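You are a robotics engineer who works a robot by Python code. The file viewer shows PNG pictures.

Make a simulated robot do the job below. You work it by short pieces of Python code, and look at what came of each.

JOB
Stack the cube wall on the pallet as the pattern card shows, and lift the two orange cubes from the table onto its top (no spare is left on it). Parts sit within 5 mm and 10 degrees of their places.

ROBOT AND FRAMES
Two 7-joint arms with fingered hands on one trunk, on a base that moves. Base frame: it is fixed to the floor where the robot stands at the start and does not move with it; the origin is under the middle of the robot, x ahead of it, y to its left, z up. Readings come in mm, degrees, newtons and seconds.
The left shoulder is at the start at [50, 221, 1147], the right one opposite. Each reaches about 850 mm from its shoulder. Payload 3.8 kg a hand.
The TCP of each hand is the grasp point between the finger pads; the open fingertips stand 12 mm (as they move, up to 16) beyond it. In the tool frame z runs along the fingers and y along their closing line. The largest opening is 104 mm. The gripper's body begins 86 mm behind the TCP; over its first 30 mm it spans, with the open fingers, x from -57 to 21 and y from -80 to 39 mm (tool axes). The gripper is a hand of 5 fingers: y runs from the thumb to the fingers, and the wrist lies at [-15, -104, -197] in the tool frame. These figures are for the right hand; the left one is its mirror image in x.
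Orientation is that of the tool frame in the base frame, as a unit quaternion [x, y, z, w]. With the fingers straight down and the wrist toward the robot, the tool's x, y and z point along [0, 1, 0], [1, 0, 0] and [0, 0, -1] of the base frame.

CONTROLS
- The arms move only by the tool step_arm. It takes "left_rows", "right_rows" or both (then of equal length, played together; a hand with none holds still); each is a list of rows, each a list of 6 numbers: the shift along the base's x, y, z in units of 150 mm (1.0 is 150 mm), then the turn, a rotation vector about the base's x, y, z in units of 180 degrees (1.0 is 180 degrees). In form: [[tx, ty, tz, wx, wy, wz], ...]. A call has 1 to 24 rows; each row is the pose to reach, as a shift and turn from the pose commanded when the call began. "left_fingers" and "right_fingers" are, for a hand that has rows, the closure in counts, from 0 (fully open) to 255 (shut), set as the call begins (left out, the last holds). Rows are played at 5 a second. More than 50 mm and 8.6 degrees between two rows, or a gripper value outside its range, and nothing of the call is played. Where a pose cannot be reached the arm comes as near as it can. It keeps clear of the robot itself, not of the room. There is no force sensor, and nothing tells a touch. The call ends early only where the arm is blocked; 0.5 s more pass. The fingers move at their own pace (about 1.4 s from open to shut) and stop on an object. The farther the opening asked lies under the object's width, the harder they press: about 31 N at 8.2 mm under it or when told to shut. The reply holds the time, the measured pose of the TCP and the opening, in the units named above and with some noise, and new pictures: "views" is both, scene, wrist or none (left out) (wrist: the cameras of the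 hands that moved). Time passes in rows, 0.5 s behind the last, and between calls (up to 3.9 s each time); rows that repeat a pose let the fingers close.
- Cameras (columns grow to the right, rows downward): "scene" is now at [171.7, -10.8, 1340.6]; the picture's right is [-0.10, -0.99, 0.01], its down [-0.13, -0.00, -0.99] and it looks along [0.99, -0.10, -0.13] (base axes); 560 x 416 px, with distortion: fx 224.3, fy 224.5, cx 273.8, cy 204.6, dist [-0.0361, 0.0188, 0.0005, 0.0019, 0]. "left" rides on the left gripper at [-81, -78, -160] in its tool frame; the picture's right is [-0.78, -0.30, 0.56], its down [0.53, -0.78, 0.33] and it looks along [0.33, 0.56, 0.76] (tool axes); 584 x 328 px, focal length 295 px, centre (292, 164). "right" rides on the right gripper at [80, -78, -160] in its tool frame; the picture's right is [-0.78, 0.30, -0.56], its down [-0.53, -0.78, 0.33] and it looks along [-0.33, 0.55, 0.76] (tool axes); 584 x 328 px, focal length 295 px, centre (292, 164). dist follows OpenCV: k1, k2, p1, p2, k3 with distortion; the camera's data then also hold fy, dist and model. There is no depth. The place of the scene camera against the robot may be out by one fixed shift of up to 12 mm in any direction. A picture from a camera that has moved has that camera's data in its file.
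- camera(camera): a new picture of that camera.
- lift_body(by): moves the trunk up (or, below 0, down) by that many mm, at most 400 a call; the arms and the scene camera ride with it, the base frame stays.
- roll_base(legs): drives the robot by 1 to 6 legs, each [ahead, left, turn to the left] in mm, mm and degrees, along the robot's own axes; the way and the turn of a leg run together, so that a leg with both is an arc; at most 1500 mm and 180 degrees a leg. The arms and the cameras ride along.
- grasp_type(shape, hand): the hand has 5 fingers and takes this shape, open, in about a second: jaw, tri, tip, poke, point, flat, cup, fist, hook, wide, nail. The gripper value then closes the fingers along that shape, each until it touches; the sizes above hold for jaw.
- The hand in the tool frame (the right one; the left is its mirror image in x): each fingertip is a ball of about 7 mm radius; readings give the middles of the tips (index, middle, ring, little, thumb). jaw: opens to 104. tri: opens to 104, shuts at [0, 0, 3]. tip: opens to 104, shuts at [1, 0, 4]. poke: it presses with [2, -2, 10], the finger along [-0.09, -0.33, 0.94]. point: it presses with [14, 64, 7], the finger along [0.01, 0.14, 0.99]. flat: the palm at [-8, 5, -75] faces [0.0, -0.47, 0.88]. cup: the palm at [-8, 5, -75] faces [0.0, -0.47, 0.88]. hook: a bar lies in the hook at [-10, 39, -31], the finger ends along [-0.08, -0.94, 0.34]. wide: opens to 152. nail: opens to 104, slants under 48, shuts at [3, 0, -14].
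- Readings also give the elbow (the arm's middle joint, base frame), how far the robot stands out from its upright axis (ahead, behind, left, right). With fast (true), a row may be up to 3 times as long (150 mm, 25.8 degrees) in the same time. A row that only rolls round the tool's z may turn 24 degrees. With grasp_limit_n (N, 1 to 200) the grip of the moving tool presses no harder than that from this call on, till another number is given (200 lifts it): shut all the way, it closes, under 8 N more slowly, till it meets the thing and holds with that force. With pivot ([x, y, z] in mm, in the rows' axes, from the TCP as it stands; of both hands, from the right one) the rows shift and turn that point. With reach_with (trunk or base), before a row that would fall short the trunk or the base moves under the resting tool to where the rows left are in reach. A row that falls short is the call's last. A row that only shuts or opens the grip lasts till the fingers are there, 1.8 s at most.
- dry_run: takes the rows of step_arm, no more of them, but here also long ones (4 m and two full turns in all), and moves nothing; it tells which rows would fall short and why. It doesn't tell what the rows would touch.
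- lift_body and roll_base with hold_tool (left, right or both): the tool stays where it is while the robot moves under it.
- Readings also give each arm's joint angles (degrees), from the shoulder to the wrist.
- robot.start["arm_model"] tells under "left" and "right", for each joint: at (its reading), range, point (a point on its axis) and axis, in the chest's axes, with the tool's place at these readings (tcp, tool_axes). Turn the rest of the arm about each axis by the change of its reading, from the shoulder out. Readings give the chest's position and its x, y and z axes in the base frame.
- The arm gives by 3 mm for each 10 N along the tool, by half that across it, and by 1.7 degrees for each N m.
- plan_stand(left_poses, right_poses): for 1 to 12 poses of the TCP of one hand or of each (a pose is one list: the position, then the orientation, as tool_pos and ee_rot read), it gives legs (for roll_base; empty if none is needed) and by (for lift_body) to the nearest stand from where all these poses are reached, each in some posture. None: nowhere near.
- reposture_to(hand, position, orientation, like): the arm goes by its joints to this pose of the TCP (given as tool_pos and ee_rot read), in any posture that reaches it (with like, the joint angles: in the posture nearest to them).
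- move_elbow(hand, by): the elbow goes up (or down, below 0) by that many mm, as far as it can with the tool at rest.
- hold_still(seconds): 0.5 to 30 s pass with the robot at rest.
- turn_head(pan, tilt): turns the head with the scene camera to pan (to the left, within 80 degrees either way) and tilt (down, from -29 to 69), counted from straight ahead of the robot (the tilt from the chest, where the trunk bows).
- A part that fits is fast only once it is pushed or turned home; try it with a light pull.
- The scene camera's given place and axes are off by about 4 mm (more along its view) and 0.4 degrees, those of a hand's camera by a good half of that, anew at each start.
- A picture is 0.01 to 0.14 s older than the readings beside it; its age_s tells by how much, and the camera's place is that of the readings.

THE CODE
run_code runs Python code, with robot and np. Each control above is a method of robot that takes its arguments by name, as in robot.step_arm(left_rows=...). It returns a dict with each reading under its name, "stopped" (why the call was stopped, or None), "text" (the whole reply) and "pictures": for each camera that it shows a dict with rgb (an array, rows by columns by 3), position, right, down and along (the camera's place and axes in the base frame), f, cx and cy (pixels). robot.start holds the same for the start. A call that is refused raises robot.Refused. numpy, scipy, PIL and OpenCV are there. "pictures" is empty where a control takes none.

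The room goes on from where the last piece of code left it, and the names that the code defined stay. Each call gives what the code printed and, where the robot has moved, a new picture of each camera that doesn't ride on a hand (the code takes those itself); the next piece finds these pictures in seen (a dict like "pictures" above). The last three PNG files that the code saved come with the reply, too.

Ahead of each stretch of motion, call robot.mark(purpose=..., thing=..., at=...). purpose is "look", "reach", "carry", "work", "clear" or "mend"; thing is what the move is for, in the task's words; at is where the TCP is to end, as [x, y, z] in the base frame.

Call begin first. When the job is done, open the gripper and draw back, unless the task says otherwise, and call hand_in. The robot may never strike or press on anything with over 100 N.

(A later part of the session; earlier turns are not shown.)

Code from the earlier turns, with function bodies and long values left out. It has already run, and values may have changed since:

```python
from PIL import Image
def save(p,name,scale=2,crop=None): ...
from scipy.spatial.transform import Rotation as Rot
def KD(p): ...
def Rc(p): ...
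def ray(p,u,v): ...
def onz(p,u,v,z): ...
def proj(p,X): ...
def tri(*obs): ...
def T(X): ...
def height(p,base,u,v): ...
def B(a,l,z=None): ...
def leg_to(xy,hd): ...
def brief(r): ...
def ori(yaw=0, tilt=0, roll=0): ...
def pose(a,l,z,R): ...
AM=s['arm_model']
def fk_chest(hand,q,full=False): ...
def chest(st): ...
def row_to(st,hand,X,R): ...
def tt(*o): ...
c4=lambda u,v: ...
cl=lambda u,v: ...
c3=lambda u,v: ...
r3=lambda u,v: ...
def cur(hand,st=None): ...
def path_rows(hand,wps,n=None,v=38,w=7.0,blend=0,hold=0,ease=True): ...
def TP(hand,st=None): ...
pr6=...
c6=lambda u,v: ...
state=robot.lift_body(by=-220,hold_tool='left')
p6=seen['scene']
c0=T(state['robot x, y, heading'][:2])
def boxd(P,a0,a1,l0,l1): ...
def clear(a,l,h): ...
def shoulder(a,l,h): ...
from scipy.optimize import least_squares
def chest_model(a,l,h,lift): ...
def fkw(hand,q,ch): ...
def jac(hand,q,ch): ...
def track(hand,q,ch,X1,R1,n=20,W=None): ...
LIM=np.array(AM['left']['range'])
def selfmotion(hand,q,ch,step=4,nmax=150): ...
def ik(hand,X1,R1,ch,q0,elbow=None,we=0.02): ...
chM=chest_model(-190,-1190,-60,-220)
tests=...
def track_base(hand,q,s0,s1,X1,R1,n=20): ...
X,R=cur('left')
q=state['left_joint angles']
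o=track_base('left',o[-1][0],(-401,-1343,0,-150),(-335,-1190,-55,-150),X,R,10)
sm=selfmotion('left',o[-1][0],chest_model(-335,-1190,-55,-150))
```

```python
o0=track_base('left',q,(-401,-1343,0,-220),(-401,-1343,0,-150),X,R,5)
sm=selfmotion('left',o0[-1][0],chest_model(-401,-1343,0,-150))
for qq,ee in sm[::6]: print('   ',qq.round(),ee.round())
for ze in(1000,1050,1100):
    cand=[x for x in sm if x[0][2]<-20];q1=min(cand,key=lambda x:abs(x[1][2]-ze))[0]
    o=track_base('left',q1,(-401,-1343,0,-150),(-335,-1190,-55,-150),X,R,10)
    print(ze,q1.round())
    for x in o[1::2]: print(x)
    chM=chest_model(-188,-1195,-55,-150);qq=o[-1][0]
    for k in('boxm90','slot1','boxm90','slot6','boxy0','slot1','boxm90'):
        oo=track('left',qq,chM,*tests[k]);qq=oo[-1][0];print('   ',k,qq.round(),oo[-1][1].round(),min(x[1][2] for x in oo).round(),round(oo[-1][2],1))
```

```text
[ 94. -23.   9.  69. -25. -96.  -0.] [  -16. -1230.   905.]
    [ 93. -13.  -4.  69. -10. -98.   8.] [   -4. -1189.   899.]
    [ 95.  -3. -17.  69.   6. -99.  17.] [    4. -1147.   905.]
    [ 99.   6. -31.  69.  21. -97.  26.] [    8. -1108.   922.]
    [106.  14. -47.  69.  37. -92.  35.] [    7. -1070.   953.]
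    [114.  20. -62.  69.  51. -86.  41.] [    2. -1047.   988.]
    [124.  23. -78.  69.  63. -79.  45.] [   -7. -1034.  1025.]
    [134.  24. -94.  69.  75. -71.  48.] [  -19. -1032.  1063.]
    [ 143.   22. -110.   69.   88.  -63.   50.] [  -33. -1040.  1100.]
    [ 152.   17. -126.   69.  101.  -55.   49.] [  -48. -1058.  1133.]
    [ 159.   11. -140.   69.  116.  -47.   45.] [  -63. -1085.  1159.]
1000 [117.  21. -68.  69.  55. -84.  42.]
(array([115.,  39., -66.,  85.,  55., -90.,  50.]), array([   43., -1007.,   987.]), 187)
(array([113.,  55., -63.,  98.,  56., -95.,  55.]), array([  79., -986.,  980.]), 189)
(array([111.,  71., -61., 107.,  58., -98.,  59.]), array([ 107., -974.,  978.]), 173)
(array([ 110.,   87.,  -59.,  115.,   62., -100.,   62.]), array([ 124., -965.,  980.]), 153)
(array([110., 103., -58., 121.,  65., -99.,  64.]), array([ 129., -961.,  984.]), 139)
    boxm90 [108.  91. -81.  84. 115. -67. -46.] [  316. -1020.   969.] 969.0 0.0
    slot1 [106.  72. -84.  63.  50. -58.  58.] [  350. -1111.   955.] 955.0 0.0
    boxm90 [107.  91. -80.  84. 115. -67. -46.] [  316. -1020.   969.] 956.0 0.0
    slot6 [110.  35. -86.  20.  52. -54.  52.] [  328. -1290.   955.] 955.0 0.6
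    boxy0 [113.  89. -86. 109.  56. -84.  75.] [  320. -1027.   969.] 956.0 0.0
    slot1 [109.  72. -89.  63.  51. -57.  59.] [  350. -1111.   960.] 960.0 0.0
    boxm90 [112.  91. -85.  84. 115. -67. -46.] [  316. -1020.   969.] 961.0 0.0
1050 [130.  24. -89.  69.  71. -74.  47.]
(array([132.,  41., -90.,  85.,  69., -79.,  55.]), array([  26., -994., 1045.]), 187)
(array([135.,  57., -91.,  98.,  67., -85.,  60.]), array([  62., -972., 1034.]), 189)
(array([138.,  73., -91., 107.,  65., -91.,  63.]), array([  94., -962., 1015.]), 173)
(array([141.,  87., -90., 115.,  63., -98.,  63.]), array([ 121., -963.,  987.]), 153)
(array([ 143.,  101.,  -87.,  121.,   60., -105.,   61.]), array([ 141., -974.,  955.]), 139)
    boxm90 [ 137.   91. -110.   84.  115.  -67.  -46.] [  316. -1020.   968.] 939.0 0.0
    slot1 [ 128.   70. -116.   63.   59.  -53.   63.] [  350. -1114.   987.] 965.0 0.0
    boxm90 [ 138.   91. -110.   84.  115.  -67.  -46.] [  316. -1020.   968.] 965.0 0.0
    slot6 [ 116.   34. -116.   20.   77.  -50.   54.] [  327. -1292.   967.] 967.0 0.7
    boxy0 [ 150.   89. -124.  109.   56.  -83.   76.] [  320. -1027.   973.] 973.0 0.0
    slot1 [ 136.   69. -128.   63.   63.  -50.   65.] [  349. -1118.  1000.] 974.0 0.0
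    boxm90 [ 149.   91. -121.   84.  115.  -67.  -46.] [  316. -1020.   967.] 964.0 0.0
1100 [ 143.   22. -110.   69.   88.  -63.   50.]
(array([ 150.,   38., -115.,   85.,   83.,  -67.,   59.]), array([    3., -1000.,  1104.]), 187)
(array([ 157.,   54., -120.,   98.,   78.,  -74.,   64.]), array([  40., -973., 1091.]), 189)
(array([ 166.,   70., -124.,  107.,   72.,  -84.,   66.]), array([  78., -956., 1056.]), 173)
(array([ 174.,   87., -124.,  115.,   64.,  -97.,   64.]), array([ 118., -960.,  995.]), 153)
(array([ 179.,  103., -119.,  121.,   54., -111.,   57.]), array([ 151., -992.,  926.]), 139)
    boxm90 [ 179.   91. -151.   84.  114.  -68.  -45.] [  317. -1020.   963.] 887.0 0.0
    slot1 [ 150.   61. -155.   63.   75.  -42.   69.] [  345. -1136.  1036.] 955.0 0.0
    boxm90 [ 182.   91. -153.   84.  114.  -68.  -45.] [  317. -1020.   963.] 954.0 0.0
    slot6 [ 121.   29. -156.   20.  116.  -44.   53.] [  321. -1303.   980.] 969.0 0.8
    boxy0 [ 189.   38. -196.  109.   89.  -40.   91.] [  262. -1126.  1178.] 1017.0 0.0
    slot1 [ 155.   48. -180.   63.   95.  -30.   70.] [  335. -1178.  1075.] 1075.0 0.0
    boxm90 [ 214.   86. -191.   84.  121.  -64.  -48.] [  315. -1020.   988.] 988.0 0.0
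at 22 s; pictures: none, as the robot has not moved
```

```python
def st_(r=None):
    r=r or state
    x,y,h=r['robot x, y, heading']
    print('stopped',r['stopped'],'| t',r['clock'],'| TCP',TP('left',r),'gap',r['left_finger_gap'],'| q',np.round(r['left_joint angles']),'elbow',T(r['left_elbow']).round(),'| base',T([x,y]),round(h-32.3,1),'trunk',r['trunk travel left (down, up)'])
robot.mark(purpose='reach',thing='cubes in the box',at=B(495,-1260,940).tolist())
state=robot.lift_body(by=70,hold_tool='left');st_()
state=robot.move_elbow(hand='left',by=1010-state['left_elbow'][2]);st_()
print(state['text'])
```

```text
stopped None | t 24.2 | TCP [  350.8 -1255.3   939.5] gap 103.6 | q [ 99.   7. -33.  66.  23. -94.  27.] elbow [    6. -1102.   931.] | base [ -401.1 -1342.8] 0.0 trunk [-75.0, 381.0]
stopped None | t 25.7 | TCP [  350.7 -1255.3   940. ] gap 103.6 | q [118.  21. -71.  66.  58. -81.  43.] elbow [   -6. -1043.  1011.] | base [ -401.1 -1342.8] 0.0 trunk [-75.0, 381.0]
clock: 25.7
left_tool_pos: [1309.2, -617.7, 940.0]
left_ee_rot: [0.48, 0.876, 0.038, 0.02]
left_finger_gap: 103.6
left_shape: jaw
left_fingertips: [[-6.2, 57.8, 3.1], [11.0, 58.4, 3.7], [28.3, 60.1, 0.0], [43.5, 57.0, -18.3], [-0.2, -59.5, 1.7]]
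left_joint angles: [118.1, 20.7, -71.4, 66.0, 57.8, -80.8, 42.6]
left_elbow: [894.2, -628.3, 1010.7]
right_tool_pos: [1042.5, -1289.8, 514.6]
right_ee_rot: [0.475, 0.864, -0.147, -0.083]
right_finger_gap: 103.7
right_shape: jaw
right_fingertips: [[5.3, 58.6, 2.7], [-11.1, 58.4, 4.6], [-27.9, 59.1, -0.1], [-42.7, 56.8, -18.8], [-0.5, -58.8, 1.9]]
right_joint angles: [50.8, 108.6, -111.5, 139.9, -16.6, -32.3, 97.3]
right_elbow: [1050.8, -1483.5, 1022.5]
trunk travel left (down, up): [-75.0, 381.0]
robot x, y, heading: [720.5, -1093.3, 32.3]
stands out: [825.0, 349.0, 375.0, 577.0]
chest position: [785.0, -1050.5, 983.2]
chest axes: [[0.7859, 0.4949, -0.3706], [-0.5328, 0.8462, 0.0001], [0.3137, 0.1974, 0.9288]]
head pan, tilt: [0.0, 68.7]
at 26 s; pictures: scene
```

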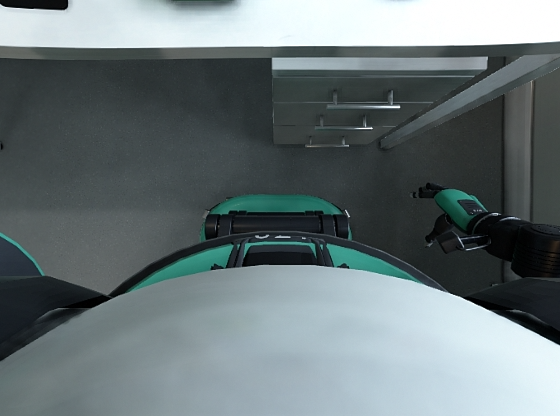

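```python
lg=leg_to(B(-335,-1190),32.3-55);print(lg)
state=robot.roll_base(legs=[lg],hold_tool='left');st_()
p7=state['pictures']['scene'];save(p7,'a.png',2.5)
print(state['stands out'])
```

```text
[-12.404625996950516, 172.56068461002826, -55.0]
stopped None | t 34.0 | TCP [  347.8 -1275.9   939.5] gap 103.6 | q [ 113.  102.  -62.  120.   64. -100.   64.] elbow [ 137. -978.  980.] | base [ -336.4 -1190.6] -56.6 trunk [-73.0, 383.0]
[497.0, 351.0, 603.0, 577.0]
at 34 s; pictures: scene, a.png
```

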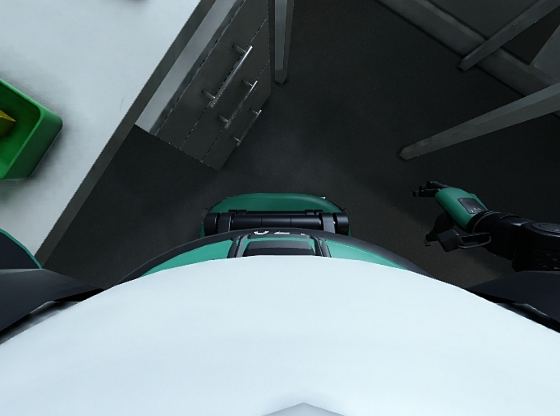

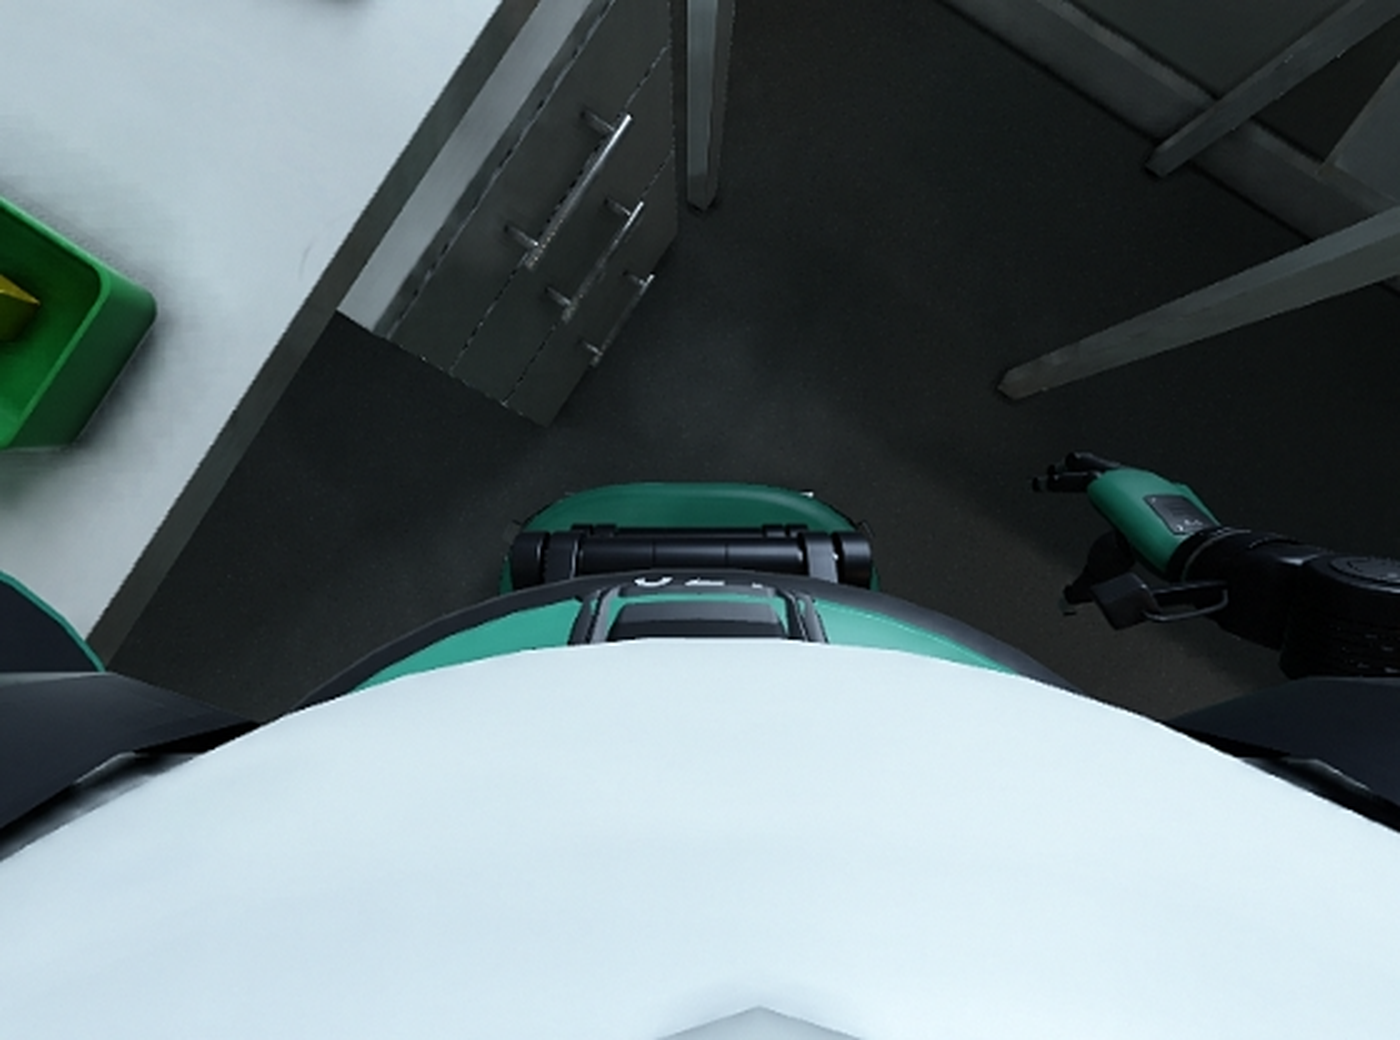

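```python
print('cab corner',T(onz(p7,546/2.5,425/2.5,0)),tt((p7,546/2.5,425/2.5),(p6,274,113),(pr6,190/2.5,240/2.5)),'bench leg',T(onz(p7,1005/2.5,398/2.5,0)))
for l in(-1180,-1185,-1190,-1195): print(l,clear(-188,l,-56.6))
pl7=robot.camera(camera='left')['pictures']['left']
lg=leg_to(B(-190,-1187),32.3-56.6);print(lg)
state=robot.roll_base(legs=[lg]);st_()
p8=state['pictures']['scene'];save(p8,'a.png',2.5)
pl8=robot.camera(camera='left')['pictures']['left'];save(pl8,'l.png',2.5)
```

```text
cab corner [   72.4 -1340.2     0. ] (array([   52.8, -1341.6,    63.2]), [1.5, 0.8, 0.9]) bench leg [ -610.7 -1853.5     0. ]
-1180 34.648431651502904
-1185 30.585396797703186
-1190 26.840625526187658
-1195 22.98711158549106
[77.64421961564518, 124.20294255908726, -3.552713678800501e-15]
stopped None | t 39.5 | TCP [  494.5 -1271.9   940.6] gap 103.6 | q [ 113.  101.  -62.  120.   64. -100.   64.] elbow [ 285. -971.  980.] | base [ -188.4 -1185.1] -56.5 trunk [-73.0, 383.0]
at 39 s; pictures: scene, a.png, l.png
```

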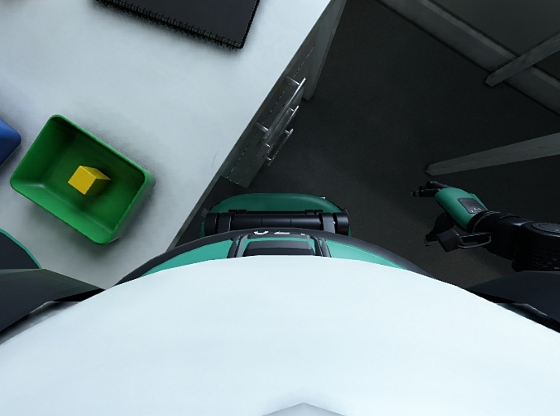

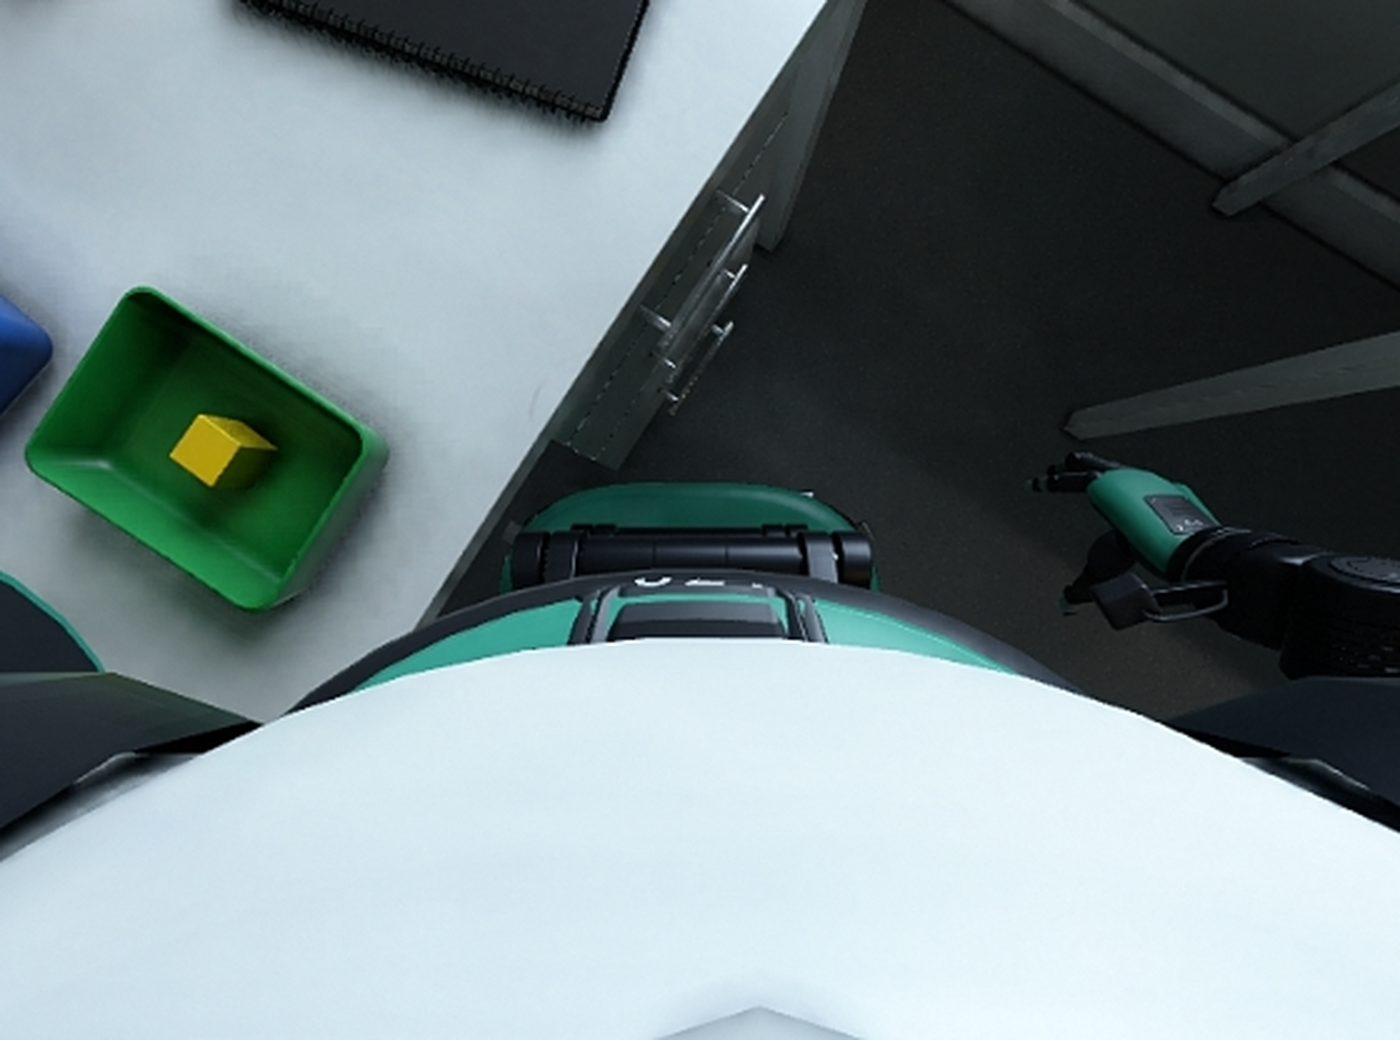

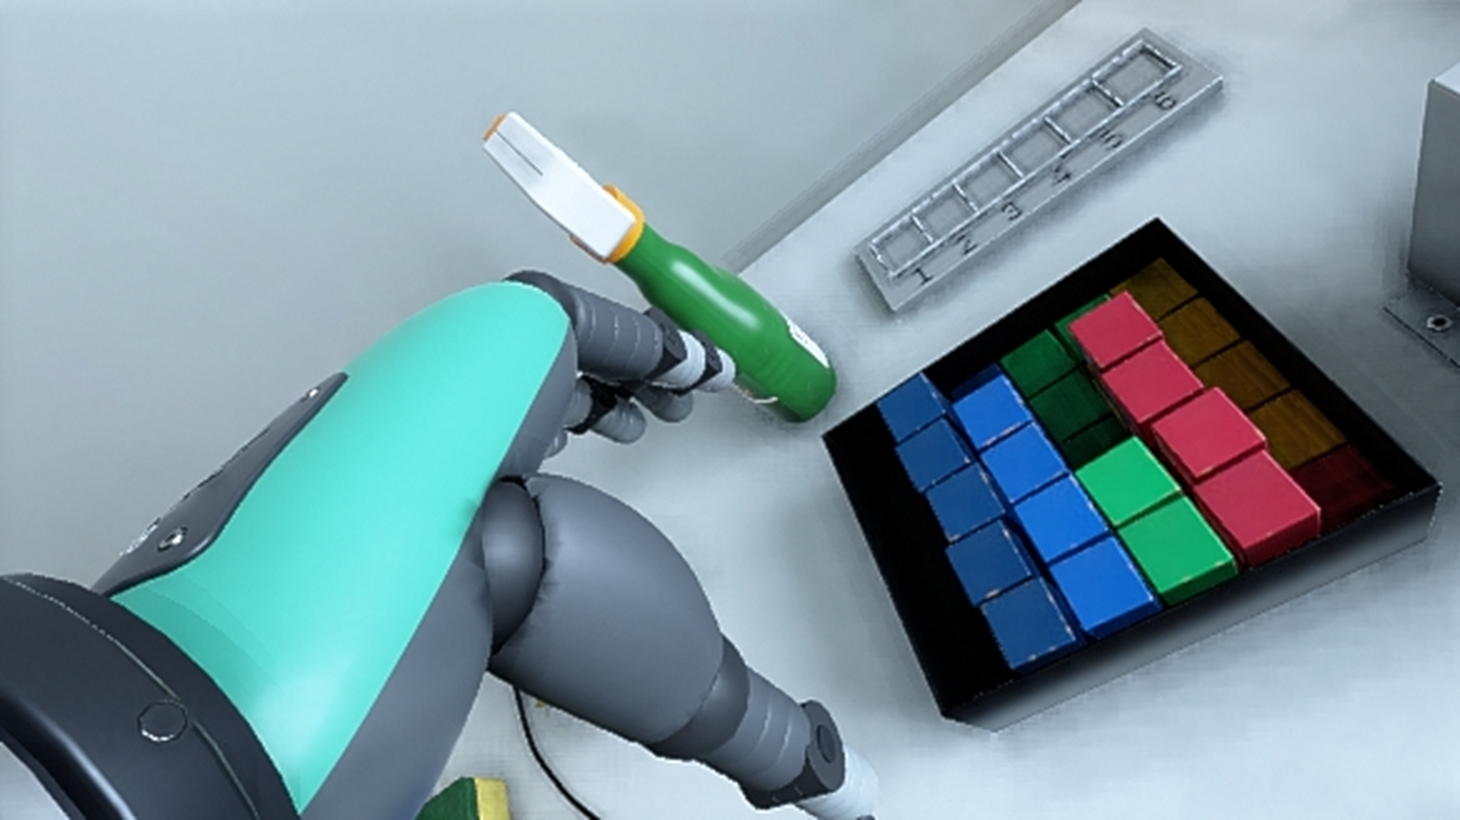

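```python
robot.mark(purpose='look',thing='cubes in the box and pallet',at=state['left_tool_pos'])
def shot(cam,n=3):
    ps=[robot.camera(camera=cam)['pictures'][cam] for _ in range(n)]
    p=dict(ps[0]);p['rgb']=np.mean([q['rgb'] for q in ps],0).round().astype(np.uint8)
    for k in('position','right','down','along'): p[k]=np.mean([q[k] for q in ps],0)
    return p
state=robot.turn_head(pan=48,tilt=15);st_()
p9=shot('scene');save(p9,'a.png',2.5);print(T(p9['position']))
pl8=shot('left',4)
def savg(p,name,scale,crop,g=1.0):
    im=Image.fromarray((255*(p['rgb']/255.)**g).astype(np.uint8)).crop(crop)
    im.resize((int(im.width*scale),int(im.height*scale)),Image.BICUBIC).save(name)
savg(pl8,'l.png',5,(320,80,584,300),0.6)
savg(pl8,'b.png',8,(335,5,495,130))
```

```text
stopped None | t 41.1 | TCP [  494.8 -1272.1   940.1] gap 103.6 | q [ 113.  101.  -62.  120.   64. -100.   64.] elbow [ 285. -971.  980.] | base [ -188.4 -1185.1] -56.5 trunk [-73.0, 383.0]
[    9.  -1341.1  1111.4]
at 41 s; pictures: scene, a.png, l.png, b.png
```

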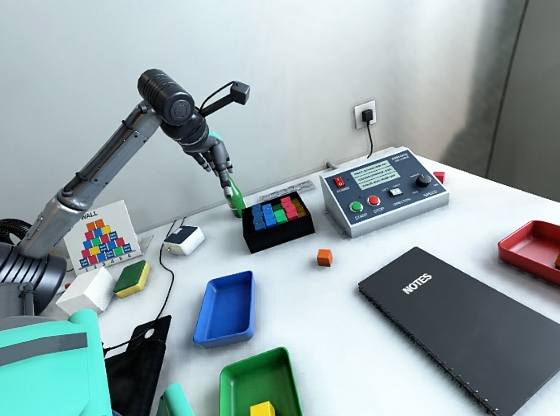

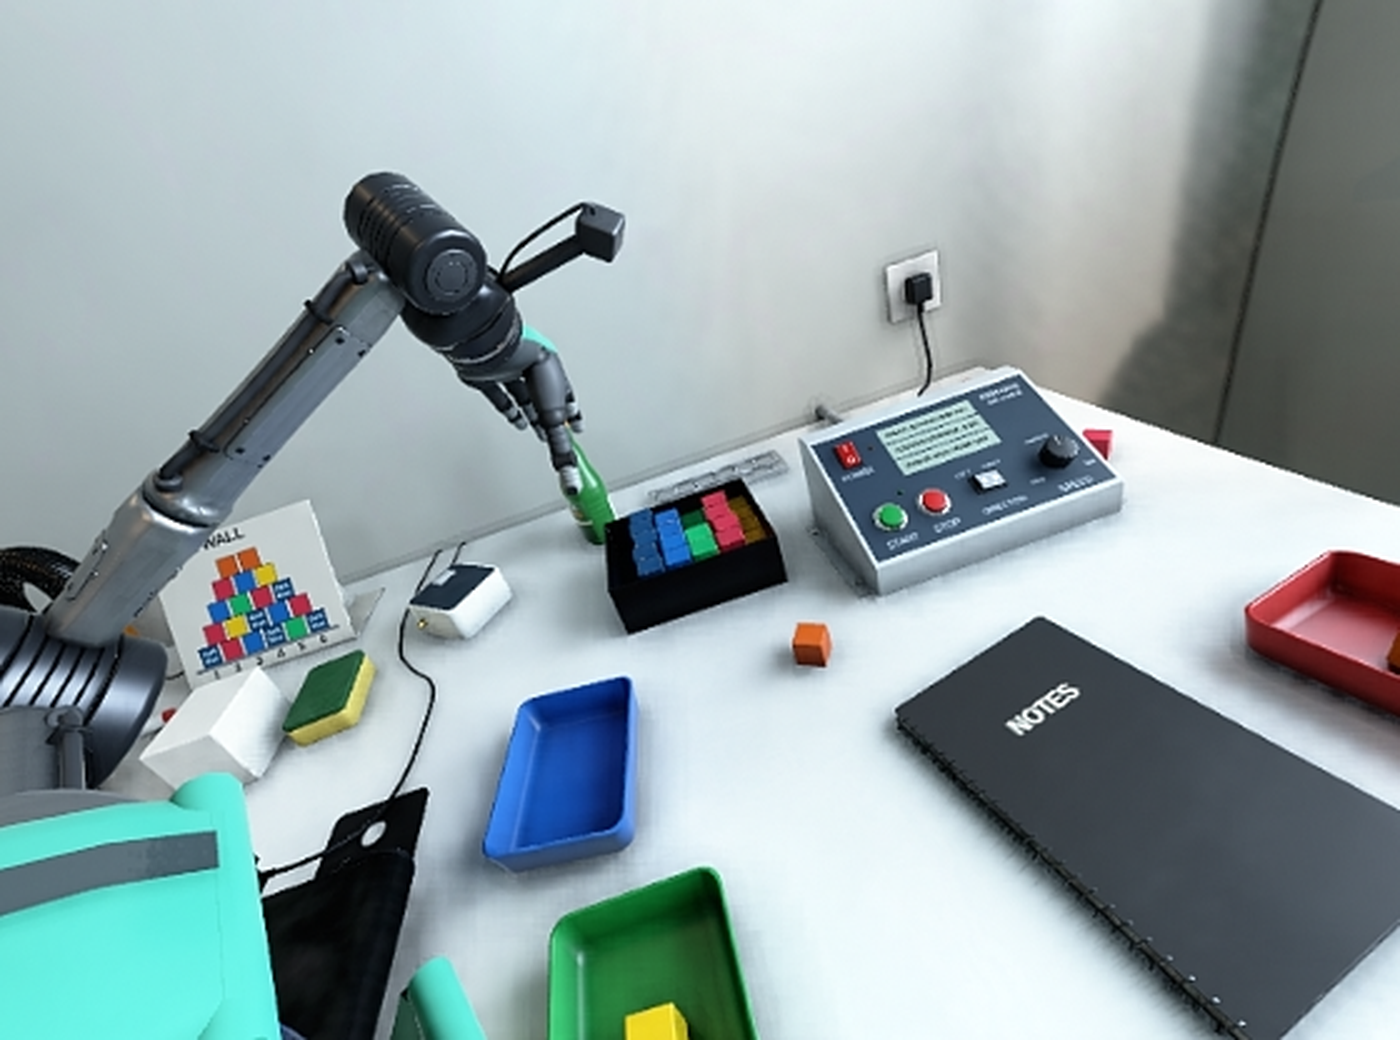

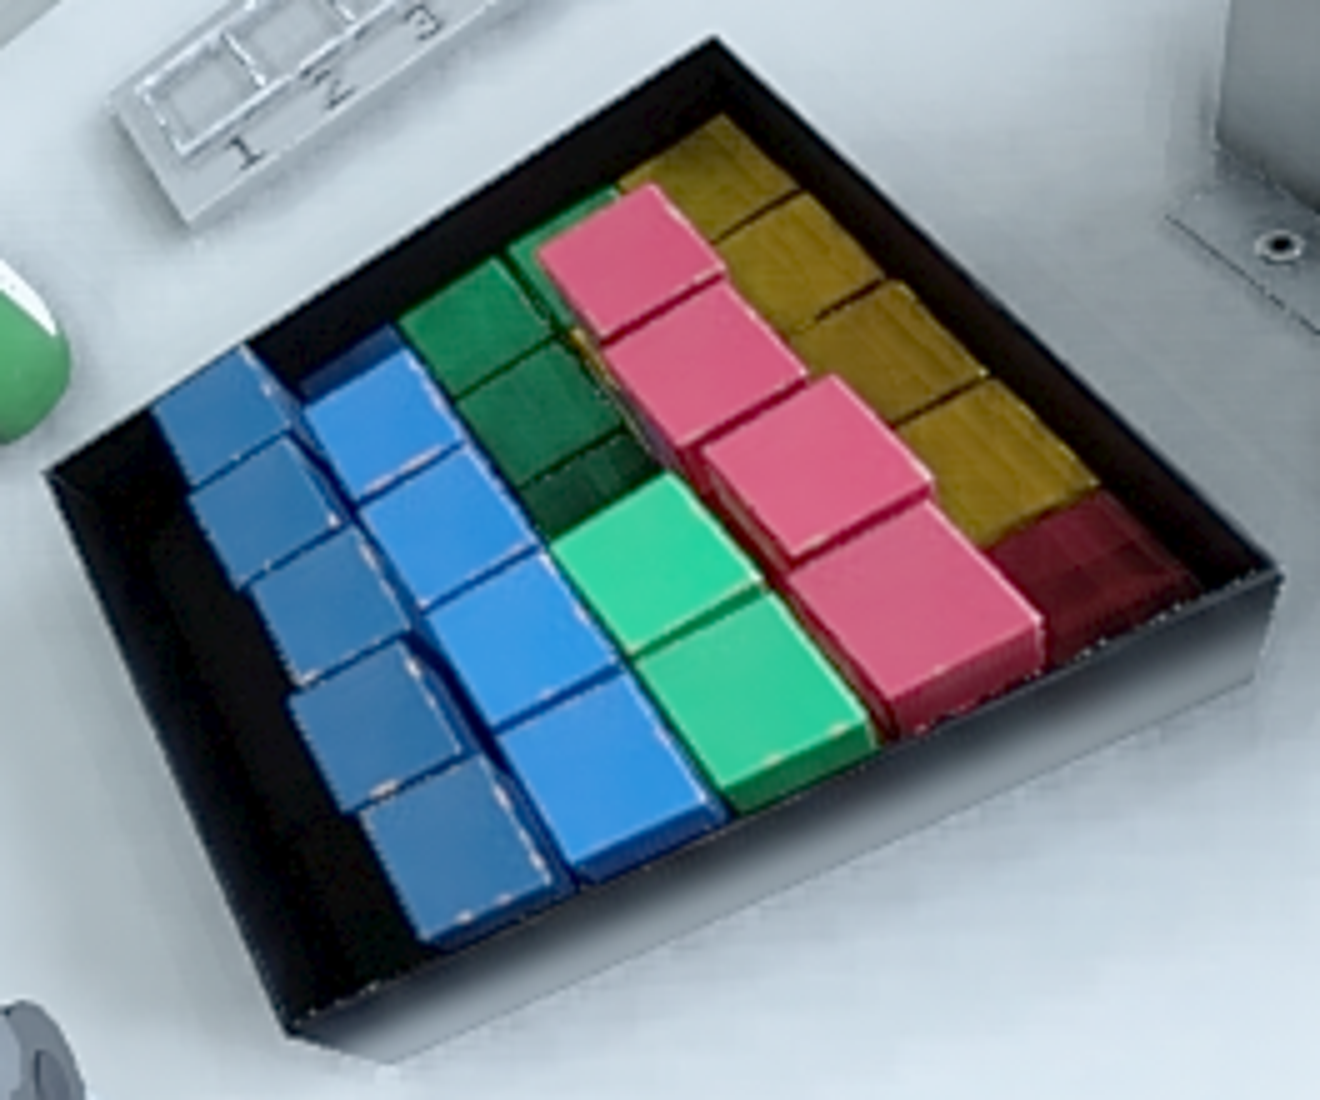

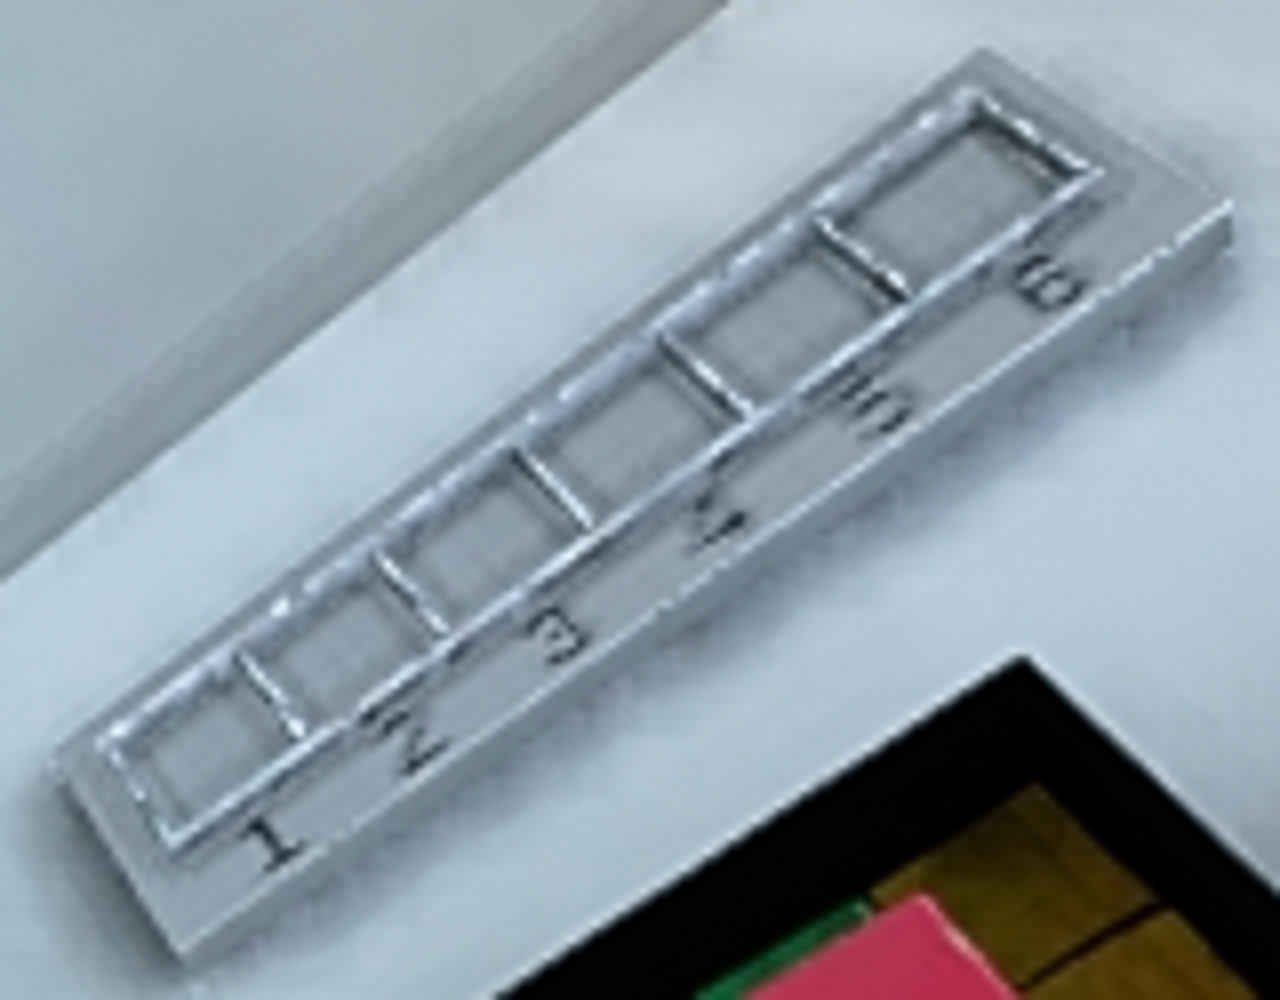

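```python
p9=shot('scene',8)
save(p9,'a.png',16,(65,200,145,280))
save(p9,'b.png',12,(315,140,455,245))
save(p9,'l.png',14,(235,180,325,260))
```

```text
at 41 s; pictures: a.png, b.png, l.png
```

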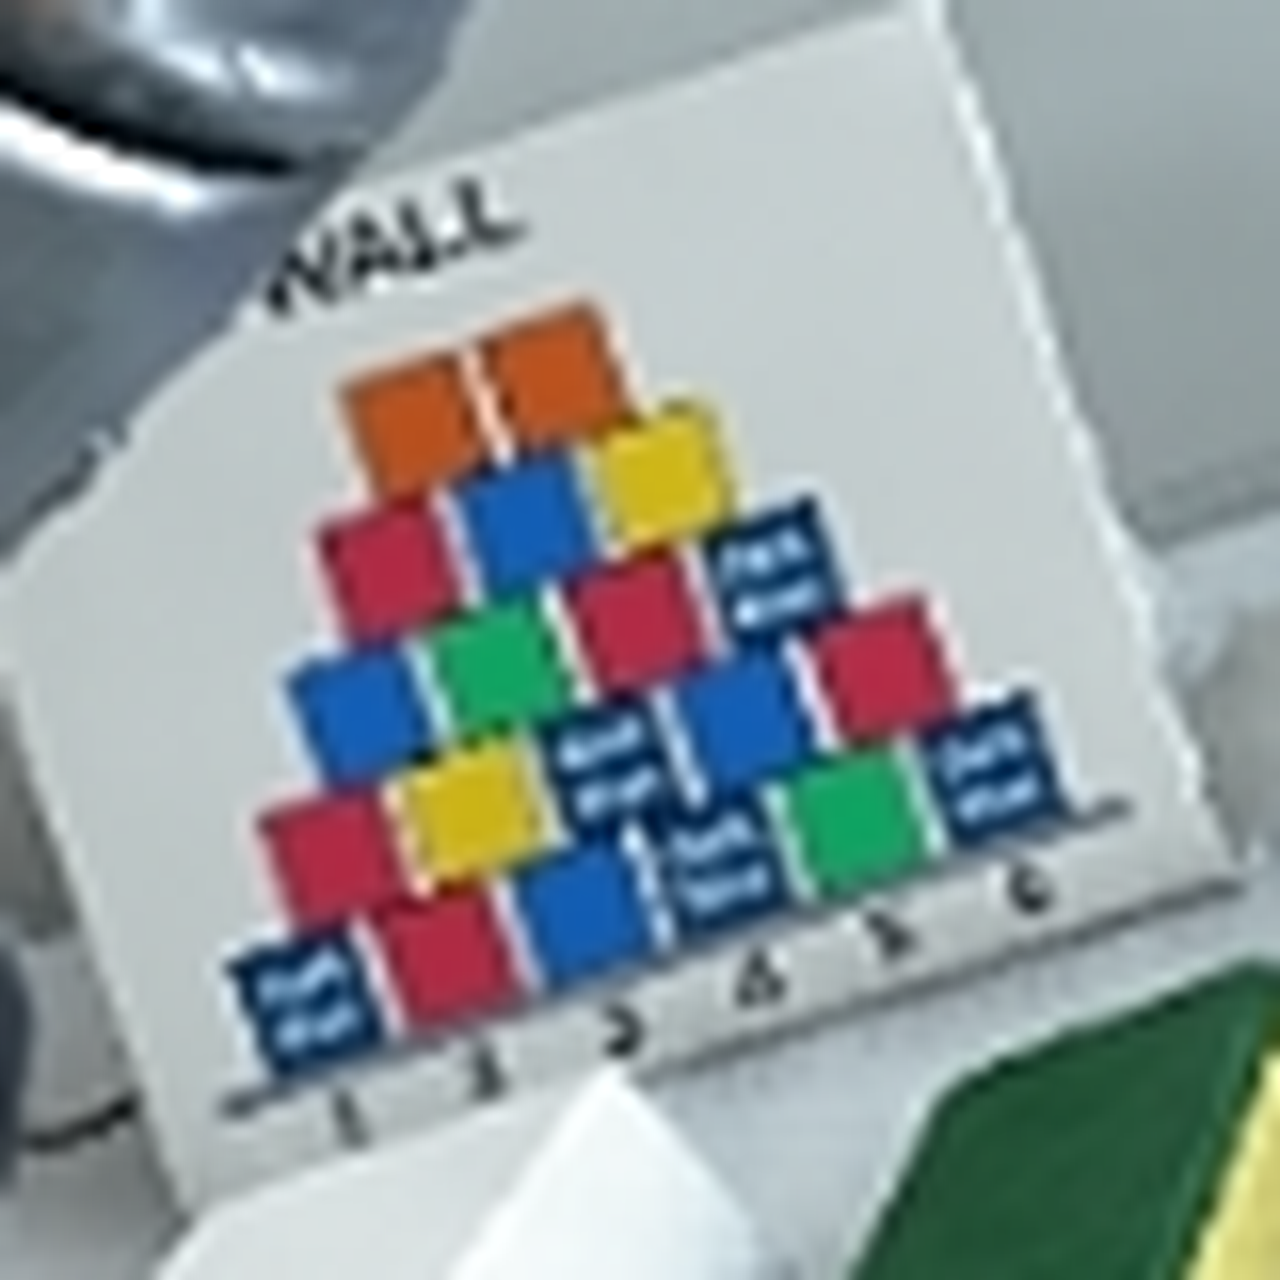

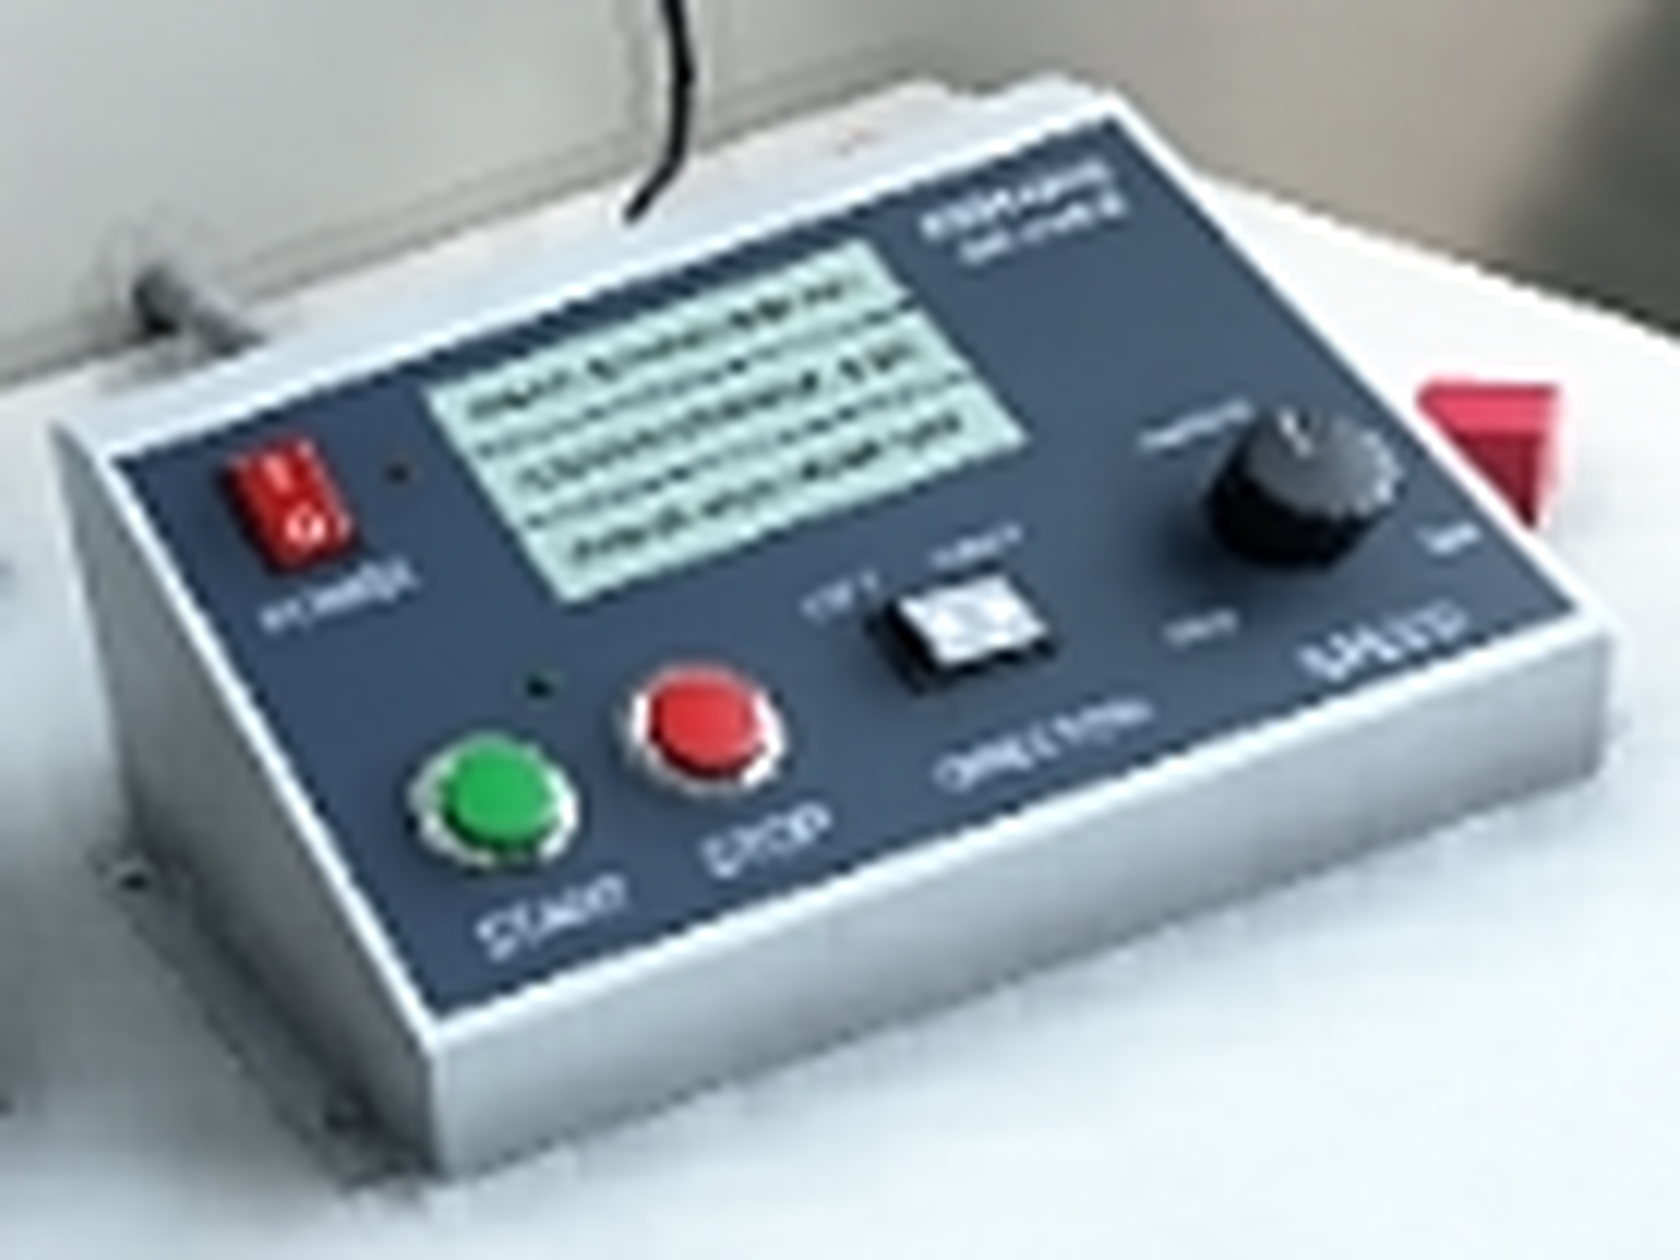

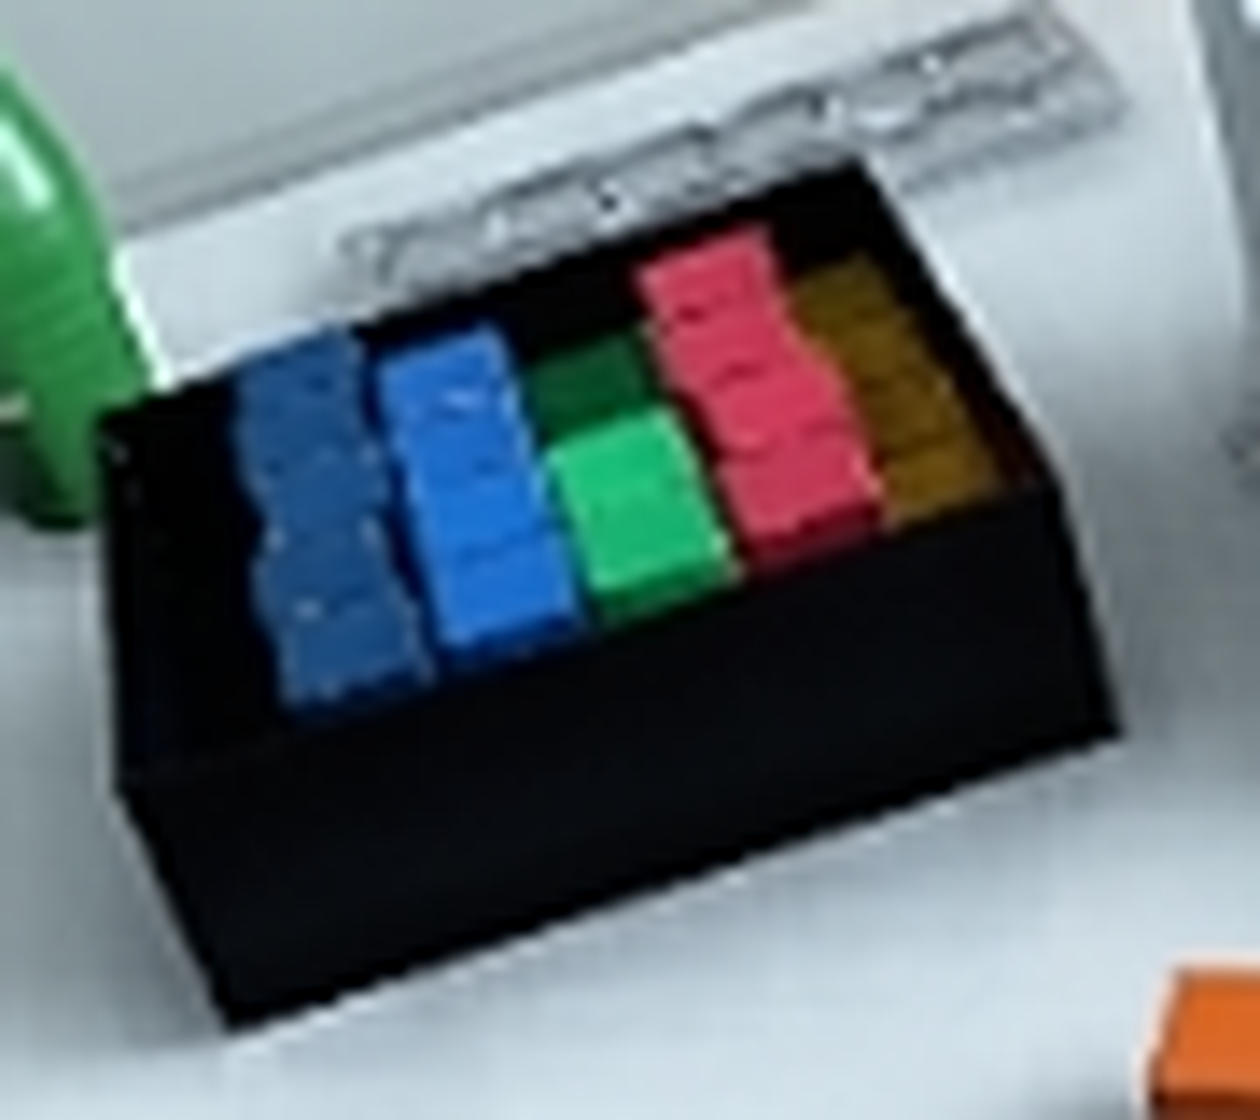

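```python
c8=lambda u,v:(pl8,320+u/5-.5,80+v/5-.5)
d8=lambda u,v:(pl8,335+u/8-.5,5+v/8-.5)
c9=lambda u,v:(p9,235+u/14-.5,180+v/14-.5)
np.set_printoptions(precision=1,suppress=True,linewidth=170)
for n,o in dict(boxFLt=(c8(285,1030),c6(263,1140),c9(115,790)),boxFRt=(c8(1283,570),c6(1250,532),c9(1055,478)),boxBLt=(c8(43,470),c6(58,665),c9(95,412)),boxBRt=(c8(716,34),c6(788,105),c9(855,155)),
  boxFLb=(c8(392,1066),c6(408,1266),c9(228,1037)),boxFRb=(c8(1252,678),c6(1293,744),c9(1125,735)),
  r4BR=(c8(652,182),c6(704,256),c9(765,225)),r4BL=(c8(537,254),c6(581,350),c9(633,268)),r1FL=(c8(886,706),c6(872,708),c9(745,543)),r1FR=(c8(1043,624),c6(1022,612),c9(878,500)),
  g1FL=(c8(727,783),c6(703,827),c9(595,595)),g1FR=(c8(868,714),c6(851,733),c9(730,550)),g2BL=(c8(550,544),c6(567,628),c9(548,450)),g2BR=(c8(668,471),c6(693,540),c9(668,410)),
  b1FL=(c8(576,866),c6(563,922),c9(447,647)),b1FR=(c8(710,794),c6(697,840)),b4BL=(c8(302,407),c6(328,548),c9(377,358)),b4BR=(c8(403,346),c6(443,466),c9(495,325)),
  n1FL=(c8(422,943),c6(410,1018),c9(285,700)),n5BR=(c8(244,344),c6(276,497),c9(342,327)),
  yBR=(c8(722,113),c6(808,217),c9(860,255)),yFR=(c8(1099,486),c6(1127,520)),gBR=(c8(499,257),c6(558,397)),
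  palBL=(d8(47,765),c6(172,315)),palFL=(d8(183,957),c6(258,447)),rib0F=(d8(172,840),c6(248,362)),rib0B=(d8(105,742),c6(205,297)),rib1F=(d8(310,740),c6(345,283)),rib3B=(d8(517,450),c6(510,57))).items():
    X,e=tri(*o);X2,e2=tri(*o[:2]);print(n,T(X),e,' hand only',T(X2),e2)
```

```text
boxFLt [  471.6 -1259.6   803.4] [0.6, 0.5, 0.6]  hand only [  470.9 -1260.4   805. ] [0.2, 0.2]
boxFRt [  468.3 -1432.7   801.8] [0.5, 0.4, 0.7]  hand only [  467.9 -1432.1   802.7] [0.1, 0.1]
boxBLt [  608.  -1263.1   804.8] [0.6, 1.2, 0.9]  hand only [  612.2 -1261.4   799.9] [0.1, 0.1]
boxBRt [  606.4 -1434.7   804. ] [0.5, 0.6, 1.1]  hand only [  605.9 -1433.9   804.5] [0.1, 0.1]
boxFLb [  469.9 -1260.    744.9] [0.6, 0.5, 0.4]  hand only [  469.3 -1260.7   746.8] [0.4, 0.4]
boxFRb [  468.5 -1433.3   742.7] [0.8, 1.3, 1.5]  hand only [  467.2 -1431.6   746.7] [0.2, 0.2]
r4BR [  582.3 -1406.9   807.8] [1.6, 1.6, 3.1]  hand only [  581.1 -1405.    809.1] [0.0, 0.0]
r4BL [  581.4 -1380.2   809. ] [0.2, 0.8, 1.0]  hand only [  582.2 -1379.9   807.9] [0.3, 0.3]
r1FL [  474.9 -1377.7   806.7] [0.9, 0.8, 0.6]  hand only [  473.7 -1377.1   809.5] [0.6, 0.6]
r1FR [  475.7 -1402.8   805.2] [0.5, 0.6, 0.5]  hand only [  474.8 -1402.2   807.6] [0.1, 0.1]
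g1FL [  474.9 -1349.3   806.2] [0.6, 1.3, 0.7]  hand only [  475.1 -1349.    805.7] [1.0, 1.0]
g1FR [  474.8 -1374.3   805.7] [0.3, 0.7, 1.0]  hand only [  475.  -1373.9   805.4] [0.2, 0.2]
g2BL [  526.7 -1349.9   807.2] [0.8, 0.8, 1.6]  hand only [  526.4 -1349.1   807.7] [0.0, 0.0]
g2BR [  528.2 -1374.4   805.7] [0.8, 0.6, 1.3]  hand only [  528.3 -1373.8   805.5] [0.1, 0.1]
b1FL [  473.4 -1322.1   807.3] [0.3, 0.1, 0.4]  hand only [  473.4 -1321.9   807.2] [0.2, 0.2]
b1FR [  475.2 -1346.4   803.5] [0.2, 0.2]  hand only [  475.2 -1346.4   803.5] [0.2, 0.2]
b4BL [  580.5 -1323.8   809.2] [0.4, 1.6, 1.5]  hand only [  583.6 -1322.8   805.2] [0.6, 0.6]
b4BR [  581.1 -1348.9   807.2] [0.9, 0.8, 1.5]  hand only [  582.7 -1348.2   805.1] [0.1, 0.1]
n1FL [  473.  -1292.5   808.5] [0.6, 0.5, 0.2]  hand only [  472.8 -1292.5   809.2] [0.6, 0.6]
n5BR [  605.7 -1319.6   805.9] [0.4, 0.7, 0.4]  hand only [  607.5 -1319.3   803.7] [0.4, 0.4]
yBR [  603.3 -1429.9   782. ] [0.2, 0.8, 0.9]  hand only [  604.5 -1430.    780.2] [0.3, 0.3]
yFR [  496.8 -1427.9   783.5] [0.1, 0.1]  hand only [  496.8 -1427.9   783.5] [0.1, 0.1]
gBR [  602.5 -1375.2   783.7] [0.9, 0.9]  hand only [  602.5 -1375.2   783.7] [0.9, 0.9]
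palBL [  745.7 -1317.6   759.1] [0.5, 0.5]  hand only [  745.7 -1317.6   759.1] [0.5, 0.5]
palFL [  696.1 -1318.2   746.4] [0.3, 0.3]  hand only [  696.1 -1318.2   746.4] [0.3, 0.3]
rib0F [  712.7 -1328.2   756.3] [0.8, 0.8]  hand only [  712.7 -1328.2   756.3] [0.8, 0.8]
rib0B [  739.6 -1328.1   760.9] [0.7, 0.7]  hand only [  739.6 -1328.1   760.9] [0.7, 0.7]
rib1F [  711.5 -1357.7   757.5] [1.2, 1.2]  hand only [  711.5 -1357.7   757.5] [1.2, 1.2]
rib3B [  735.3 -1416.4   761.5] [0.2, 0.2]  hand only [  735.3 -1416.4   761.5] [0.2, 0.2]
at 41 s; pictures: none, as the robot has not moved
```

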